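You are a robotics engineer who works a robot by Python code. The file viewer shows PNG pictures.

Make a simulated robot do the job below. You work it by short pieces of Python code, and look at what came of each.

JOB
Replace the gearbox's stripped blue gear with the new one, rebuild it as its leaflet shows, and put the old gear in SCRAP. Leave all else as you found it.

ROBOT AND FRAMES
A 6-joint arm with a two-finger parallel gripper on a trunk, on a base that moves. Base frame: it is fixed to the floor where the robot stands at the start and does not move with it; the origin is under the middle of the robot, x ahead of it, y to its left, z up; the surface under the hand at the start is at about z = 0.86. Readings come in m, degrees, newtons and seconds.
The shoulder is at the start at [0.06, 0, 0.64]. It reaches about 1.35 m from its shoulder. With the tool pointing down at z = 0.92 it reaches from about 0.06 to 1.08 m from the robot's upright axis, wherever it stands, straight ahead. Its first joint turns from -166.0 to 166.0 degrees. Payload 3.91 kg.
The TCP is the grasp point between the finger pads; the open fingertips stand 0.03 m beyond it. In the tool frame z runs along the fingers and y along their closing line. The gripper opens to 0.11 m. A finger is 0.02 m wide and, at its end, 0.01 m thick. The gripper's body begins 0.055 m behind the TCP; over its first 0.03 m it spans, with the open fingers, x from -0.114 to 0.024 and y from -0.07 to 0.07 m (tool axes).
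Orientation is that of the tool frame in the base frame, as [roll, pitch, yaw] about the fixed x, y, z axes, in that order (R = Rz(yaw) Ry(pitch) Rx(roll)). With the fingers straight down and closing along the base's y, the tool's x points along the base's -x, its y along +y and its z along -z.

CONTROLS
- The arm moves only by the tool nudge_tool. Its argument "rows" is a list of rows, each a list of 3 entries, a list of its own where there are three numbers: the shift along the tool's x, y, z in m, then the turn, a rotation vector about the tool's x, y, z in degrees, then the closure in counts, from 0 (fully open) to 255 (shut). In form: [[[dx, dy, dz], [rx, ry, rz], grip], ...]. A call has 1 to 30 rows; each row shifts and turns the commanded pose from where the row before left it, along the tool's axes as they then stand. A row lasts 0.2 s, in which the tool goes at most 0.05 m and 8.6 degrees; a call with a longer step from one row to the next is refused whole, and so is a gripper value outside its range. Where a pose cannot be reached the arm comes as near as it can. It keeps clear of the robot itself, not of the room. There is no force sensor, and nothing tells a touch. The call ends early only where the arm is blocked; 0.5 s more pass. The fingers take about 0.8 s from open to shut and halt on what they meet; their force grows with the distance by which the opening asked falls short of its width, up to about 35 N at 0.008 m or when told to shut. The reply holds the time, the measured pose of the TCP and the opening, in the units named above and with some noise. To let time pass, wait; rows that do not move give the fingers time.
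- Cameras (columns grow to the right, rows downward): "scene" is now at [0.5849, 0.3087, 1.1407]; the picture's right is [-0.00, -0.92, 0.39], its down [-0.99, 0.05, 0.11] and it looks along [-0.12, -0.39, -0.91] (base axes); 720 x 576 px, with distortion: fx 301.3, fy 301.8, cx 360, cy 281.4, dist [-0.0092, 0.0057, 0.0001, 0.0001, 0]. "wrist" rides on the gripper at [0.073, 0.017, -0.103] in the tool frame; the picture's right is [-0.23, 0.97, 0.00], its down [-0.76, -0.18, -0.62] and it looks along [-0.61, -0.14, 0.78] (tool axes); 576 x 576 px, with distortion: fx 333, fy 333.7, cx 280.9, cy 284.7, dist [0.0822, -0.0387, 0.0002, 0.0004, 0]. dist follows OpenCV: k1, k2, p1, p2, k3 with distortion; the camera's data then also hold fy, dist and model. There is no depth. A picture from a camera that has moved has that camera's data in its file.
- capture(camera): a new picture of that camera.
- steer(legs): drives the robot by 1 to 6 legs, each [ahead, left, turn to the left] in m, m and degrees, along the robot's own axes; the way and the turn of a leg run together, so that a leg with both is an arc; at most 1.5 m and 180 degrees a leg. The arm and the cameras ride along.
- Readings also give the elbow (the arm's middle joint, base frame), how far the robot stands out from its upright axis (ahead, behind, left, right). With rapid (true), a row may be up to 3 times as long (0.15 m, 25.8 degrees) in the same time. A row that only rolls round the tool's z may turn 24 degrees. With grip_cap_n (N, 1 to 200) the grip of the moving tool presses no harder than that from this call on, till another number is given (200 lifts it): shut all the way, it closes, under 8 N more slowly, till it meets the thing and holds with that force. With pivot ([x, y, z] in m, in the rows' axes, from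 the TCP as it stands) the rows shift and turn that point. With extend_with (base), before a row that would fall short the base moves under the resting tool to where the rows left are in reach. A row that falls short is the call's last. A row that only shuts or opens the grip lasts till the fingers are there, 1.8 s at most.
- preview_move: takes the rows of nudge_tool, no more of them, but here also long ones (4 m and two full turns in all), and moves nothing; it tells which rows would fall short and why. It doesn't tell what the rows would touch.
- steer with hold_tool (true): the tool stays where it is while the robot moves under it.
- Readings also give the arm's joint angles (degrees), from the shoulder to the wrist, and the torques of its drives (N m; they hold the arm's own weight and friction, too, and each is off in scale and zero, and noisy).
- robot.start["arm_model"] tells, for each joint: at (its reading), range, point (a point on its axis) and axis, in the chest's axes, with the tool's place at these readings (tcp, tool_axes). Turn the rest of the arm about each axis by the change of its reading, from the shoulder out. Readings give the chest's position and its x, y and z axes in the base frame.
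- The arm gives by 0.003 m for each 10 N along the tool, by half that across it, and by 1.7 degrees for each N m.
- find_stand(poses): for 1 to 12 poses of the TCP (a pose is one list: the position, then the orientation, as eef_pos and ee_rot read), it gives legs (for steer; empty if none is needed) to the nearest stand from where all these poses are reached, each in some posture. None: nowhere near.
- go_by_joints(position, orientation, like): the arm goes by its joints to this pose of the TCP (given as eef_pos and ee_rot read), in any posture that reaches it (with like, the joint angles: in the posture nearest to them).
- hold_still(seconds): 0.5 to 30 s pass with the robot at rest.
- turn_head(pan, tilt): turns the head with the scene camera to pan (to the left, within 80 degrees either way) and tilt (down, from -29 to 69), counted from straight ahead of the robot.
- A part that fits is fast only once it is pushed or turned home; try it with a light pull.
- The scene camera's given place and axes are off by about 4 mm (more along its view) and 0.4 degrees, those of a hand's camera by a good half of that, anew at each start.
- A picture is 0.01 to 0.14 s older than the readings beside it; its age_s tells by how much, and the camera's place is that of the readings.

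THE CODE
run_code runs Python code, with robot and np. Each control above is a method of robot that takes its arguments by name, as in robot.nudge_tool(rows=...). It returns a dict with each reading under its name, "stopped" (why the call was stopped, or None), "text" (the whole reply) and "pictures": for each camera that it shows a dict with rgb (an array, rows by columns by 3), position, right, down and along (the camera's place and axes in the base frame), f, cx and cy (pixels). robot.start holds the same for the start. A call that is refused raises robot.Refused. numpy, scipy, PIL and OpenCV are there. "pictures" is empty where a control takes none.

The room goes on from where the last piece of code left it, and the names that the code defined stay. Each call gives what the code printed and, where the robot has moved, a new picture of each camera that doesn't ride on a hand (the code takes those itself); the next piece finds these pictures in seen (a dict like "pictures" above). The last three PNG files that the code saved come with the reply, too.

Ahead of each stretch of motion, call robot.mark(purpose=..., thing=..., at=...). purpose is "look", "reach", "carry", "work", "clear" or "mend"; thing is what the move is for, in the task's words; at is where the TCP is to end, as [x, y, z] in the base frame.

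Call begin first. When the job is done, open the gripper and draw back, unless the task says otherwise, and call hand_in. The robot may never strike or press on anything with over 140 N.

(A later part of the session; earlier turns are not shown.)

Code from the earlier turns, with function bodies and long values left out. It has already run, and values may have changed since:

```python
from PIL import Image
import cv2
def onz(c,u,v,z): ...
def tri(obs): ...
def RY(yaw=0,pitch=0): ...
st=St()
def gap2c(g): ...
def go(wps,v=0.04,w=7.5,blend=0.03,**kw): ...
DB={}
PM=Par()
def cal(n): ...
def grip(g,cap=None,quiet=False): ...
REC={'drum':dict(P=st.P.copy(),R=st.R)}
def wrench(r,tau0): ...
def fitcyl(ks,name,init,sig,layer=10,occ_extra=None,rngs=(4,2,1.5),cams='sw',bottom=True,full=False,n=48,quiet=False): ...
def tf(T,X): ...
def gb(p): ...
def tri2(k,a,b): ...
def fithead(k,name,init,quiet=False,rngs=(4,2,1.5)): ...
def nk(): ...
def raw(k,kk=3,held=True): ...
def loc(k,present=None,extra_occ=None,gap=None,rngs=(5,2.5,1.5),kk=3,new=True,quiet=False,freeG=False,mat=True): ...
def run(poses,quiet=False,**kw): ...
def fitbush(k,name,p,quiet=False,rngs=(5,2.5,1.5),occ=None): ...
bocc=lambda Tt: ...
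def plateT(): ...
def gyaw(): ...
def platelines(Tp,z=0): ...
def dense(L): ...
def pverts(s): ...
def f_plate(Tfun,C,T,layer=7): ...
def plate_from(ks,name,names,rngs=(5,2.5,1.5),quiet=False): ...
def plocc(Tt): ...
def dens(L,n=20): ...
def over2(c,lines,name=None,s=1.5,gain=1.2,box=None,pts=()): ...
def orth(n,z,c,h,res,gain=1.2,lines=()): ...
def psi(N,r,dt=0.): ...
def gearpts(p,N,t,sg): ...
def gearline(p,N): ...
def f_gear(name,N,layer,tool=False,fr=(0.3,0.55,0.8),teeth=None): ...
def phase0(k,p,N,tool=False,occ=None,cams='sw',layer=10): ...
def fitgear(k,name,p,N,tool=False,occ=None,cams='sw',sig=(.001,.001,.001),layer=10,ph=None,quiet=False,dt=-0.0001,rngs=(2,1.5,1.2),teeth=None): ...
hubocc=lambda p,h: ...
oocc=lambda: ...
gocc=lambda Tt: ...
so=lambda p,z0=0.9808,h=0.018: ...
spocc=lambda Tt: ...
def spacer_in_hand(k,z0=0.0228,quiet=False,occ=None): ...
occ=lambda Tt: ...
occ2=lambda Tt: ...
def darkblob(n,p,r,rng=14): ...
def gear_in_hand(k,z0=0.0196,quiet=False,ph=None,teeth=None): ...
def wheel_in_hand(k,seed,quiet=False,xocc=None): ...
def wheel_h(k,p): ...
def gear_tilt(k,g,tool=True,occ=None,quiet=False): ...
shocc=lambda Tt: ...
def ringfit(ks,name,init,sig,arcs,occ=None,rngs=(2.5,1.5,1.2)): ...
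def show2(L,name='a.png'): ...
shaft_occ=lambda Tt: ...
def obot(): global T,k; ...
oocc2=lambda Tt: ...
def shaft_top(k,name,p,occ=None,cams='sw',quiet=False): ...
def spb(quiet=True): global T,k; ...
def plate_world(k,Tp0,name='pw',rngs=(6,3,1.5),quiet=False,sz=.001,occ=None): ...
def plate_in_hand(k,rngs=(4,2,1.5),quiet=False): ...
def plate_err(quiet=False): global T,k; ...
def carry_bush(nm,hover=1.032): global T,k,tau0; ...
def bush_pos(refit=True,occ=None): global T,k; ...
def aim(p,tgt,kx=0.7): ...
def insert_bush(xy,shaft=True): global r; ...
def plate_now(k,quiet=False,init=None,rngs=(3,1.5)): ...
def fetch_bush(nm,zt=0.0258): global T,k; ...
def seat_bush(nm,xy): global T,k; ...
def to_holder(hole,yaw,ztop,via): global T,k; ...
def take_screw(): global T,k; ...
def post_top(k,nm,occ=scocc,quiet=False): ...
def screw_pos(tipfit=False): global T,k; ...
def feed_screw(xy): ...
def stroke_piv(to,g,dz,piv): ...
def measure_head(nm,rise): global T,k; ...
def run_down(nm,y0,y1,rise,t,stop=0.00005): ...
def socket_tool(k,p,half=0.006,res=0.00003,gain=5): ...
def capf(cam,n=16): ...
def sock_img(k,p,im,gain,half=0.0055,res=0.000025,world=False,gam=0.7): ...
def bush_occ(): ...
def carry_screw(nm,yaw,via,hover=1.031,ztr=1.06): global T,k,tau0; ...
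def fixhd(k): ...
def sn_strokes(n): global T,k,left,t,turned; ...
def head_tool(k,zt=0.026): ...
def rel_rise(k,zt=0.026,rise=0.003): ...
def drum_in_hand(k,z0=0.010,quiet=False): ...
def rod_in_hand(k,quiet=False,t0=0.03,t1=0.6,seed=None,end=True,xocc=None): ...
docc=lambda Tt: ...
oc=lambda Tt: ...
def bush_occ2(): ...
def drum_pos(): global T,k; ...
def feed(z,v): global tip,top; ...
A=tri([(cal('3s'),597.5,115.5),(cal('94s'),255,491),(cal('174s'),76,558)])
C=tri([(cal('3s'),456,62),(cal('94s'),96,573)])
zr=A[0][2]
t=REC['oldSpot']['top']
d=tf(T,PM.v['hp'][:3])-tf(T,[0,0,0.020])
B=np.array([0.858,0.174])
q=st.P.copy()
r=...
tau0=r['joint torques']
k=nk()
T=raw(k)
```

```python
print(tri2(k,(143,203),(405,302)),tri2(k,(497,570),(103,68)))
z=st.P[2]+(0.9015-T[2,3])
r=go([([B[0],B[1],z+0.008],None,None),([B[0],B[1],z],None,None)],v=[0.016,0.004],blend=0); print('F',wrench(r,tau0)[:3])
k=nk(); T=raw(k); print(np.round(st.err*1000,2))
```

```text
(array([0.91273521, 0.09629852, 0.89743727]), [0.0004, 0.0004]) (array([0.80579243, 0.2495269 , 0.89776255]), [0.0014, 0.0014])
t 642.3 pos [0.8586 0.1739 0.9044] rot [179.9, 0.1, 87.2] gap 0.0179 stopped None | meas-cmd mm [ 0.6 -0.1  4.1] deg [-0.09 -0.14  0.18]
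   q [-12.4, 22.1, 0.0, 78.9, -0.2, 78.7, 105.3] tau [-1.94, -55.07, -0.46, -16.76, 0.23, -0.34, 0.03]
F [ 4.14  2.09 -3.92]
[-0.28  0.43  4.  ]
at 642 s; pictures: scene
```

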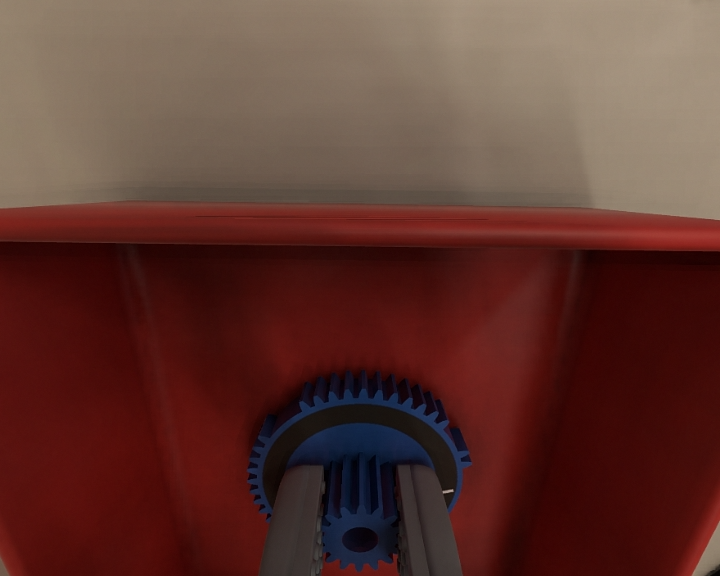

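```python
robot.mark(purpose='clear',thing='old blue gear',at=[0.70,0.27,1.15])
run([(st.P+[0,0,0.0027],st.R,255),(st.P+[0,0,0.0027],st.R,gap2c(0.04))],quiet=True)
q=st.P.copy()
r=go([(q+[0,0,0.025],None,None),(q+[0,0,0.10],None,gap2c(0.05)),([0.70,0.27,1.15],RY(-90),0)],v=[0.02,0.04,0.045],blend=[0,0.04]); st.yaw=-90
T=loc(nk(),freeG=True,rngs=(6,3,1.5),kk=8); k=st.k
Image.fromarray(cv2.resize(np.clip(DB[k+'s']['rgb']*1.15,0,255).astype(np.uint8),None,fx=1.8,fy=1.8,interpolation=cv2.INTER_CUBIC)).save('a.png')
Image.fromarray(cv2.resize(DB[k+'w']['rgb'][:400],None,fx=2,fy=2,interpolation=cv2.INTER_CUBIC)).save('b.png')
```

```text
t 645.5 pos [0.701  0.2714 1.1496] rot [179.9, 0.1, 89.7] gap 0.1096 stopped None | meas-cmd mm [ 1.   1.4 -0.4] deg [-0.08 -0.14 -0.32]
   q [-23.0, 11.3, 0.0, 68.1, -0.2, 100.4, 113.2] tau [-0.55, -45.06, 0.02, -17.99, 0.08, -0.08, 0.03]
234 tool [ 700.48  270.55 1150.55] true-cmd [0.48 0.56 0.56] [-0.18 -0.17 -0.29] n 345 med 0.12 bad 0.01 hd [0.02 0.09] fg [ 0.01 -0.02] G [ -3.8   -2.52 -24.35]
at 645 s; pictures: scene, a.png, b.png
```

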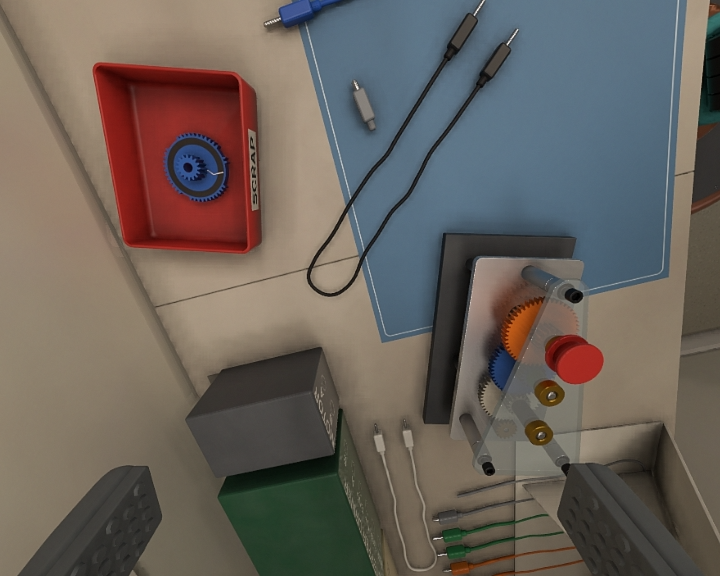

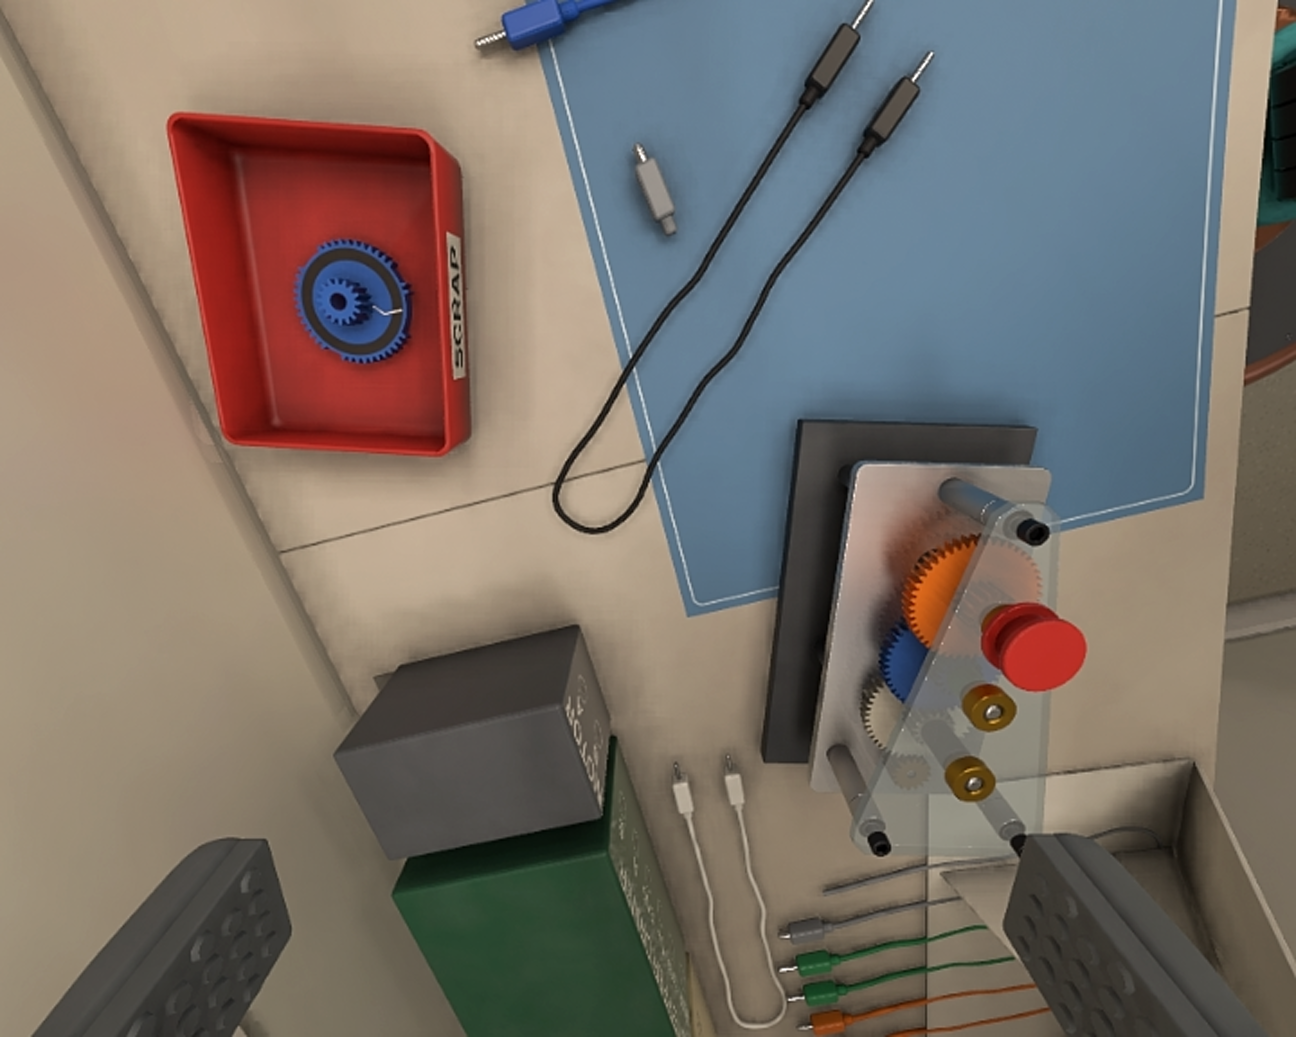

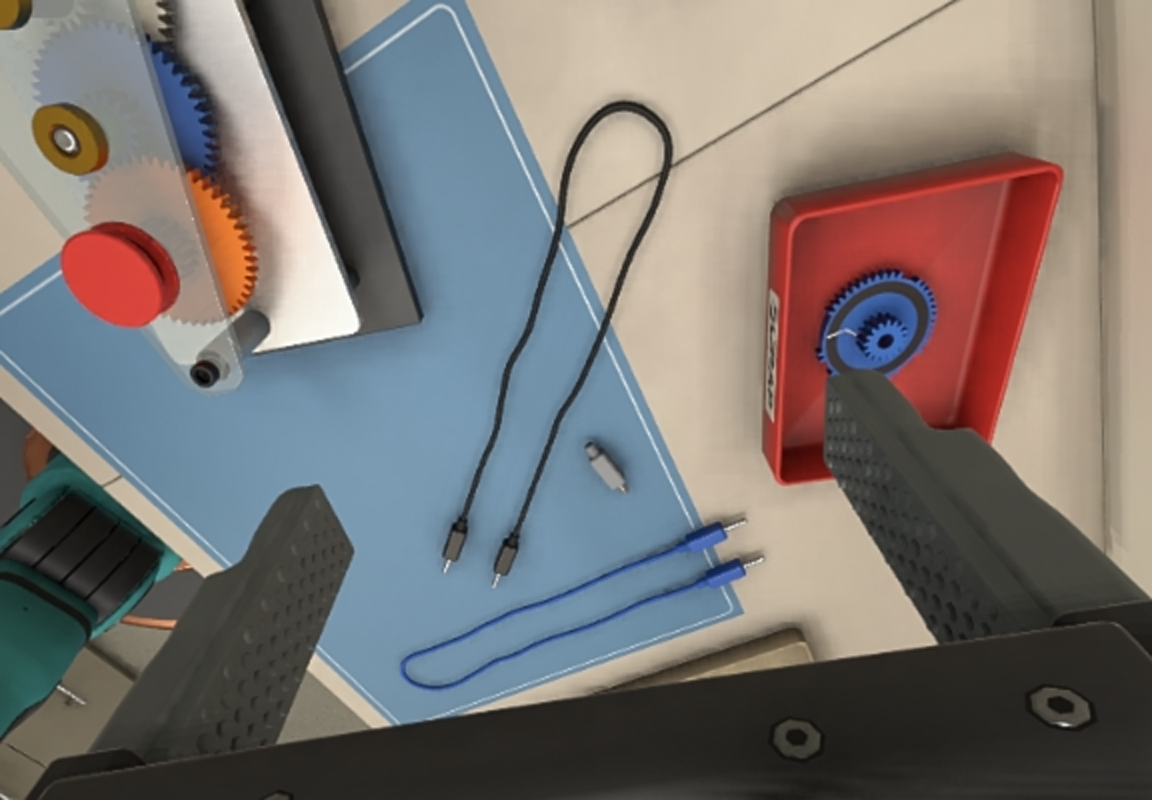

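```python
for n in ['B1','B2']:
    fitbush(k,'b',gb(PM.v[n]),rngs=(3,1.5)); 
fitcyl([k],'dr',[*gb(REC['Borig']['drum']),0.01588,0.0148],[.002,.002,.001,.0001,.0003],rngs=(3,1.5))
for n in ['SR','SF']: fithead(k,'hh',gb(PM.v[n]),rngs=(3,1.5))
ims=[]
for n in sorted([n for n in DB if n[:-1].isdigit() and int(n[:-1])<8],key=lambda s:(int(s[:-1]),s[-1])):
    im=cv2.resize(DB[n]['rgb'].astype(np.uint8),(300,240)); cv2.putText(im,n,(5,20),0,0.7,(255,255,0),2); ims.append(im)
oth=[n for n in DB if not n[:-1].isdigit()]; print(oth)
for n in oth[:8]:
    im=cv2.resize(DB[n]['rgb'].astype(np.uint8),(300,240)); cv2.putText(im,n,(5,20),0,0.7,(255,255,0),2); ims.append(im)
while len(ims)%5: ims.append(np.zeros_like(ims[0]))
Image.fromarray(np.vstack([np.hstack(ims[i:i+5]) for i in range(0,len(ims),5)])).save('a.png')
```

```text
b ['234'] [550.12 390.75 981.09   9.85   7.42] sd [0.11 0.1  0.14 0.04 0.09] n 56 med 0.1
b ['234'] [548.61 351.04 981.     9.85   7.41] sd [0.09 0.05 0.12 0.03 0.09] n 96 med 0.1
dr ['234'] [546.78 311.23 998.3   15.82  14.93] sd [0.09 0.05 0.12 0.05 0.18] n 92 med 0.08
hh ['234'] [545.27 268.09 978.74   4.73   5.62] sd [0.12 0.05 0.16 0.03 0.09] n 72 med 0.06
hh ['234'] [586.6  432.57 978.04   4.76   5.66] sd [0.69 1.45 1.22 0.04 0.09] n 36 med 0.09
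[]
at 645 s; pictures: a.png
```

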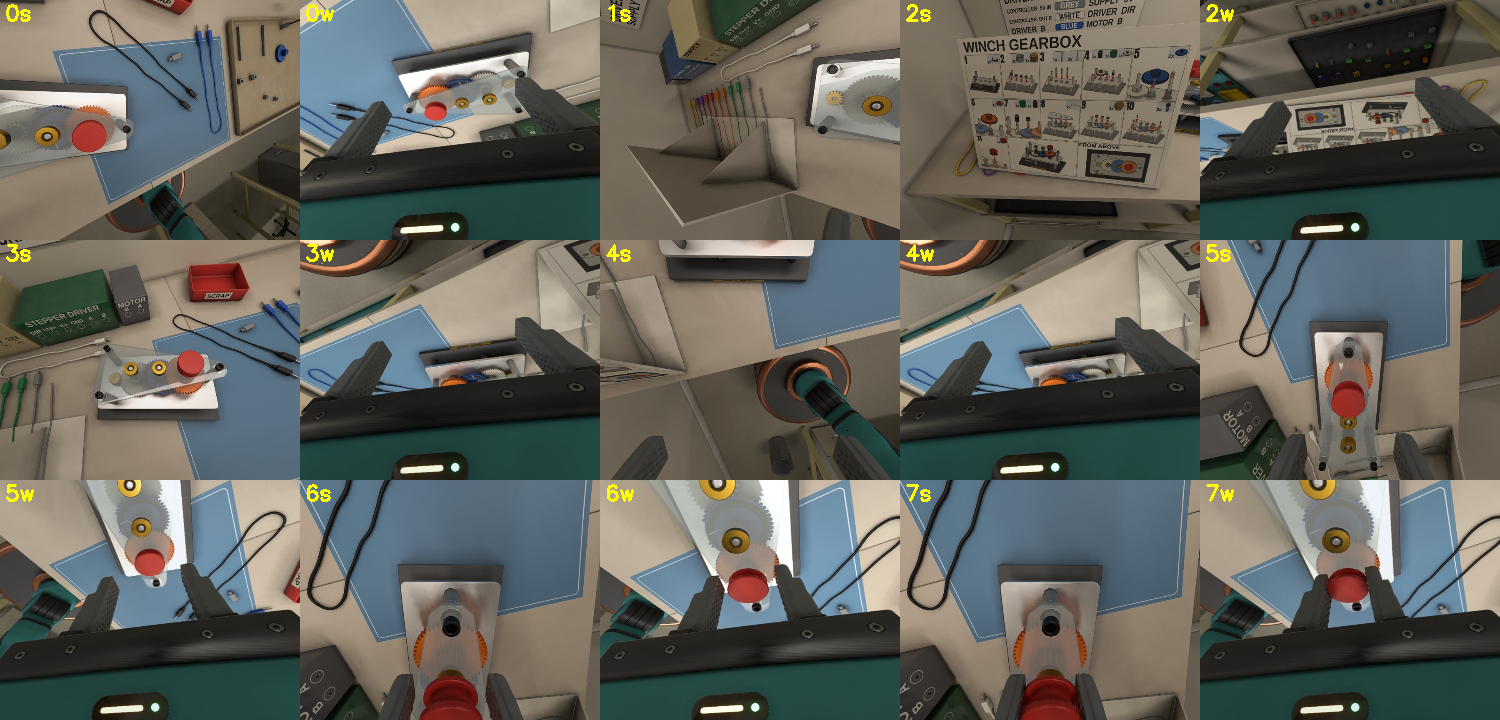

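```python
im=np.clip(DB['2s']['rgb'].astype(np.float32)*1.7,0,255).astype(np.uint8)[55:450,130:700]
Image.fromarray(cv2.resize(im,None,fx=2.8,fy=2.8,interpolation=cv2.INTER_CUBIC)).save('a.png')
```

```text
at 645 s; pictures: a.png
```

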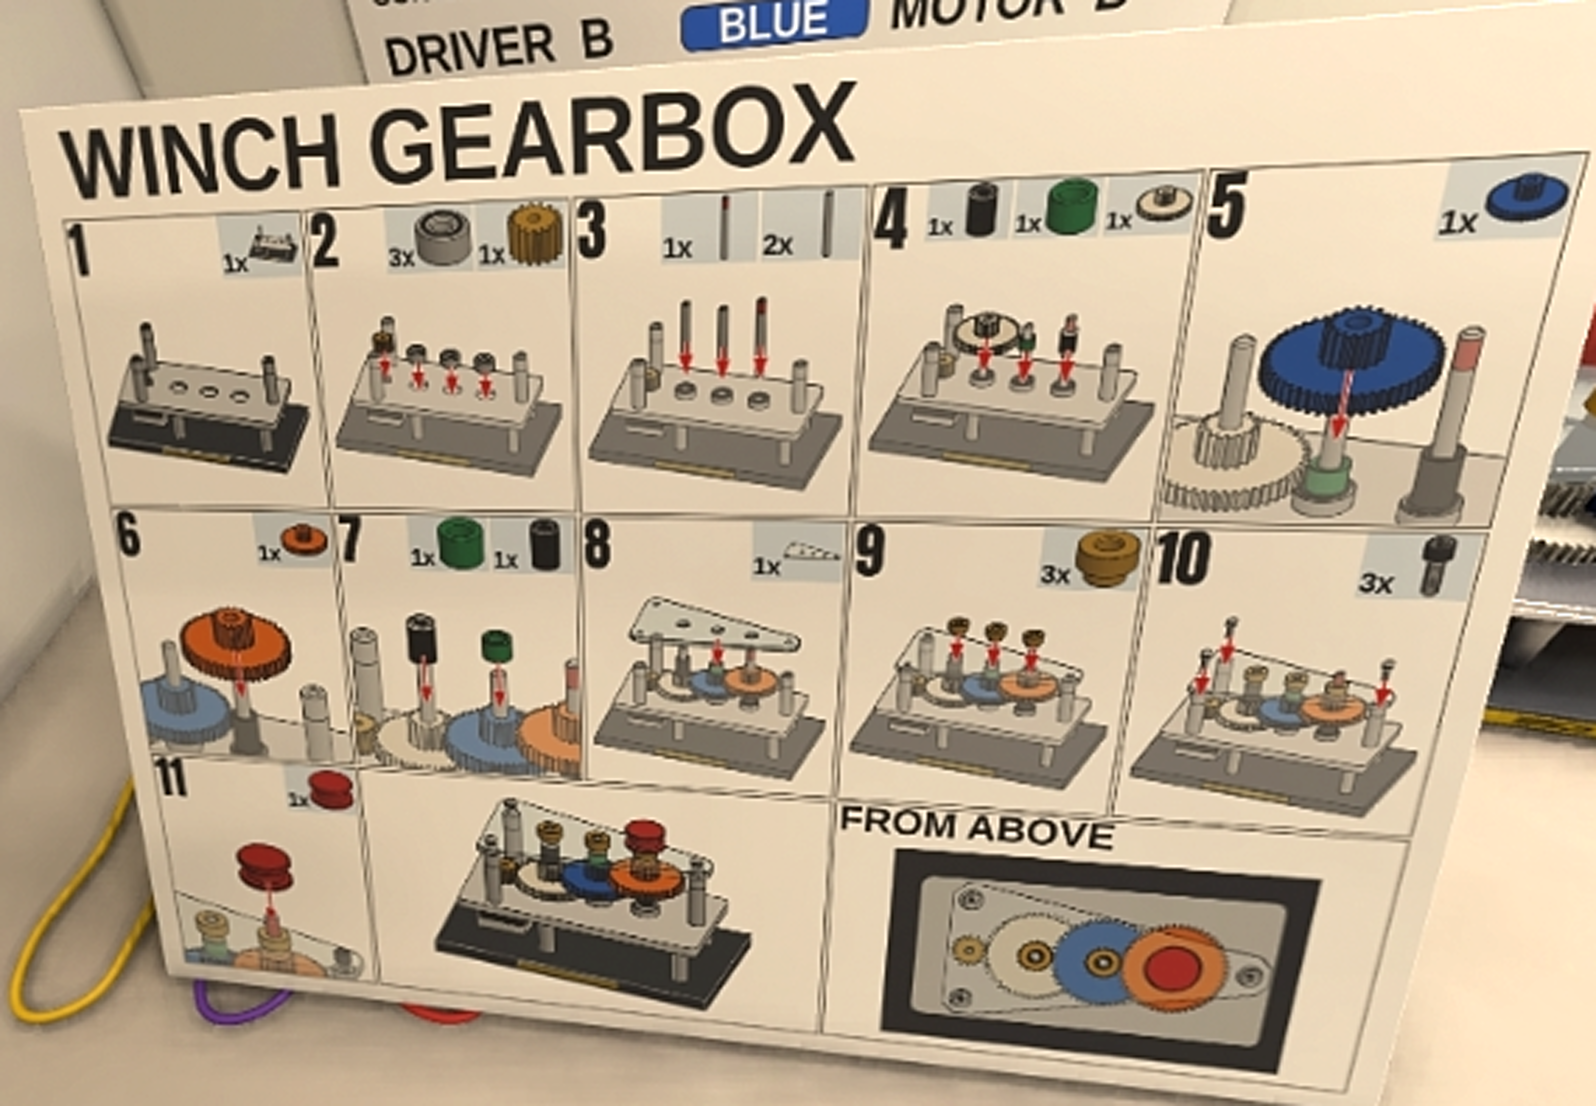

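Request:
hand_in()

```text
Handed in.
```

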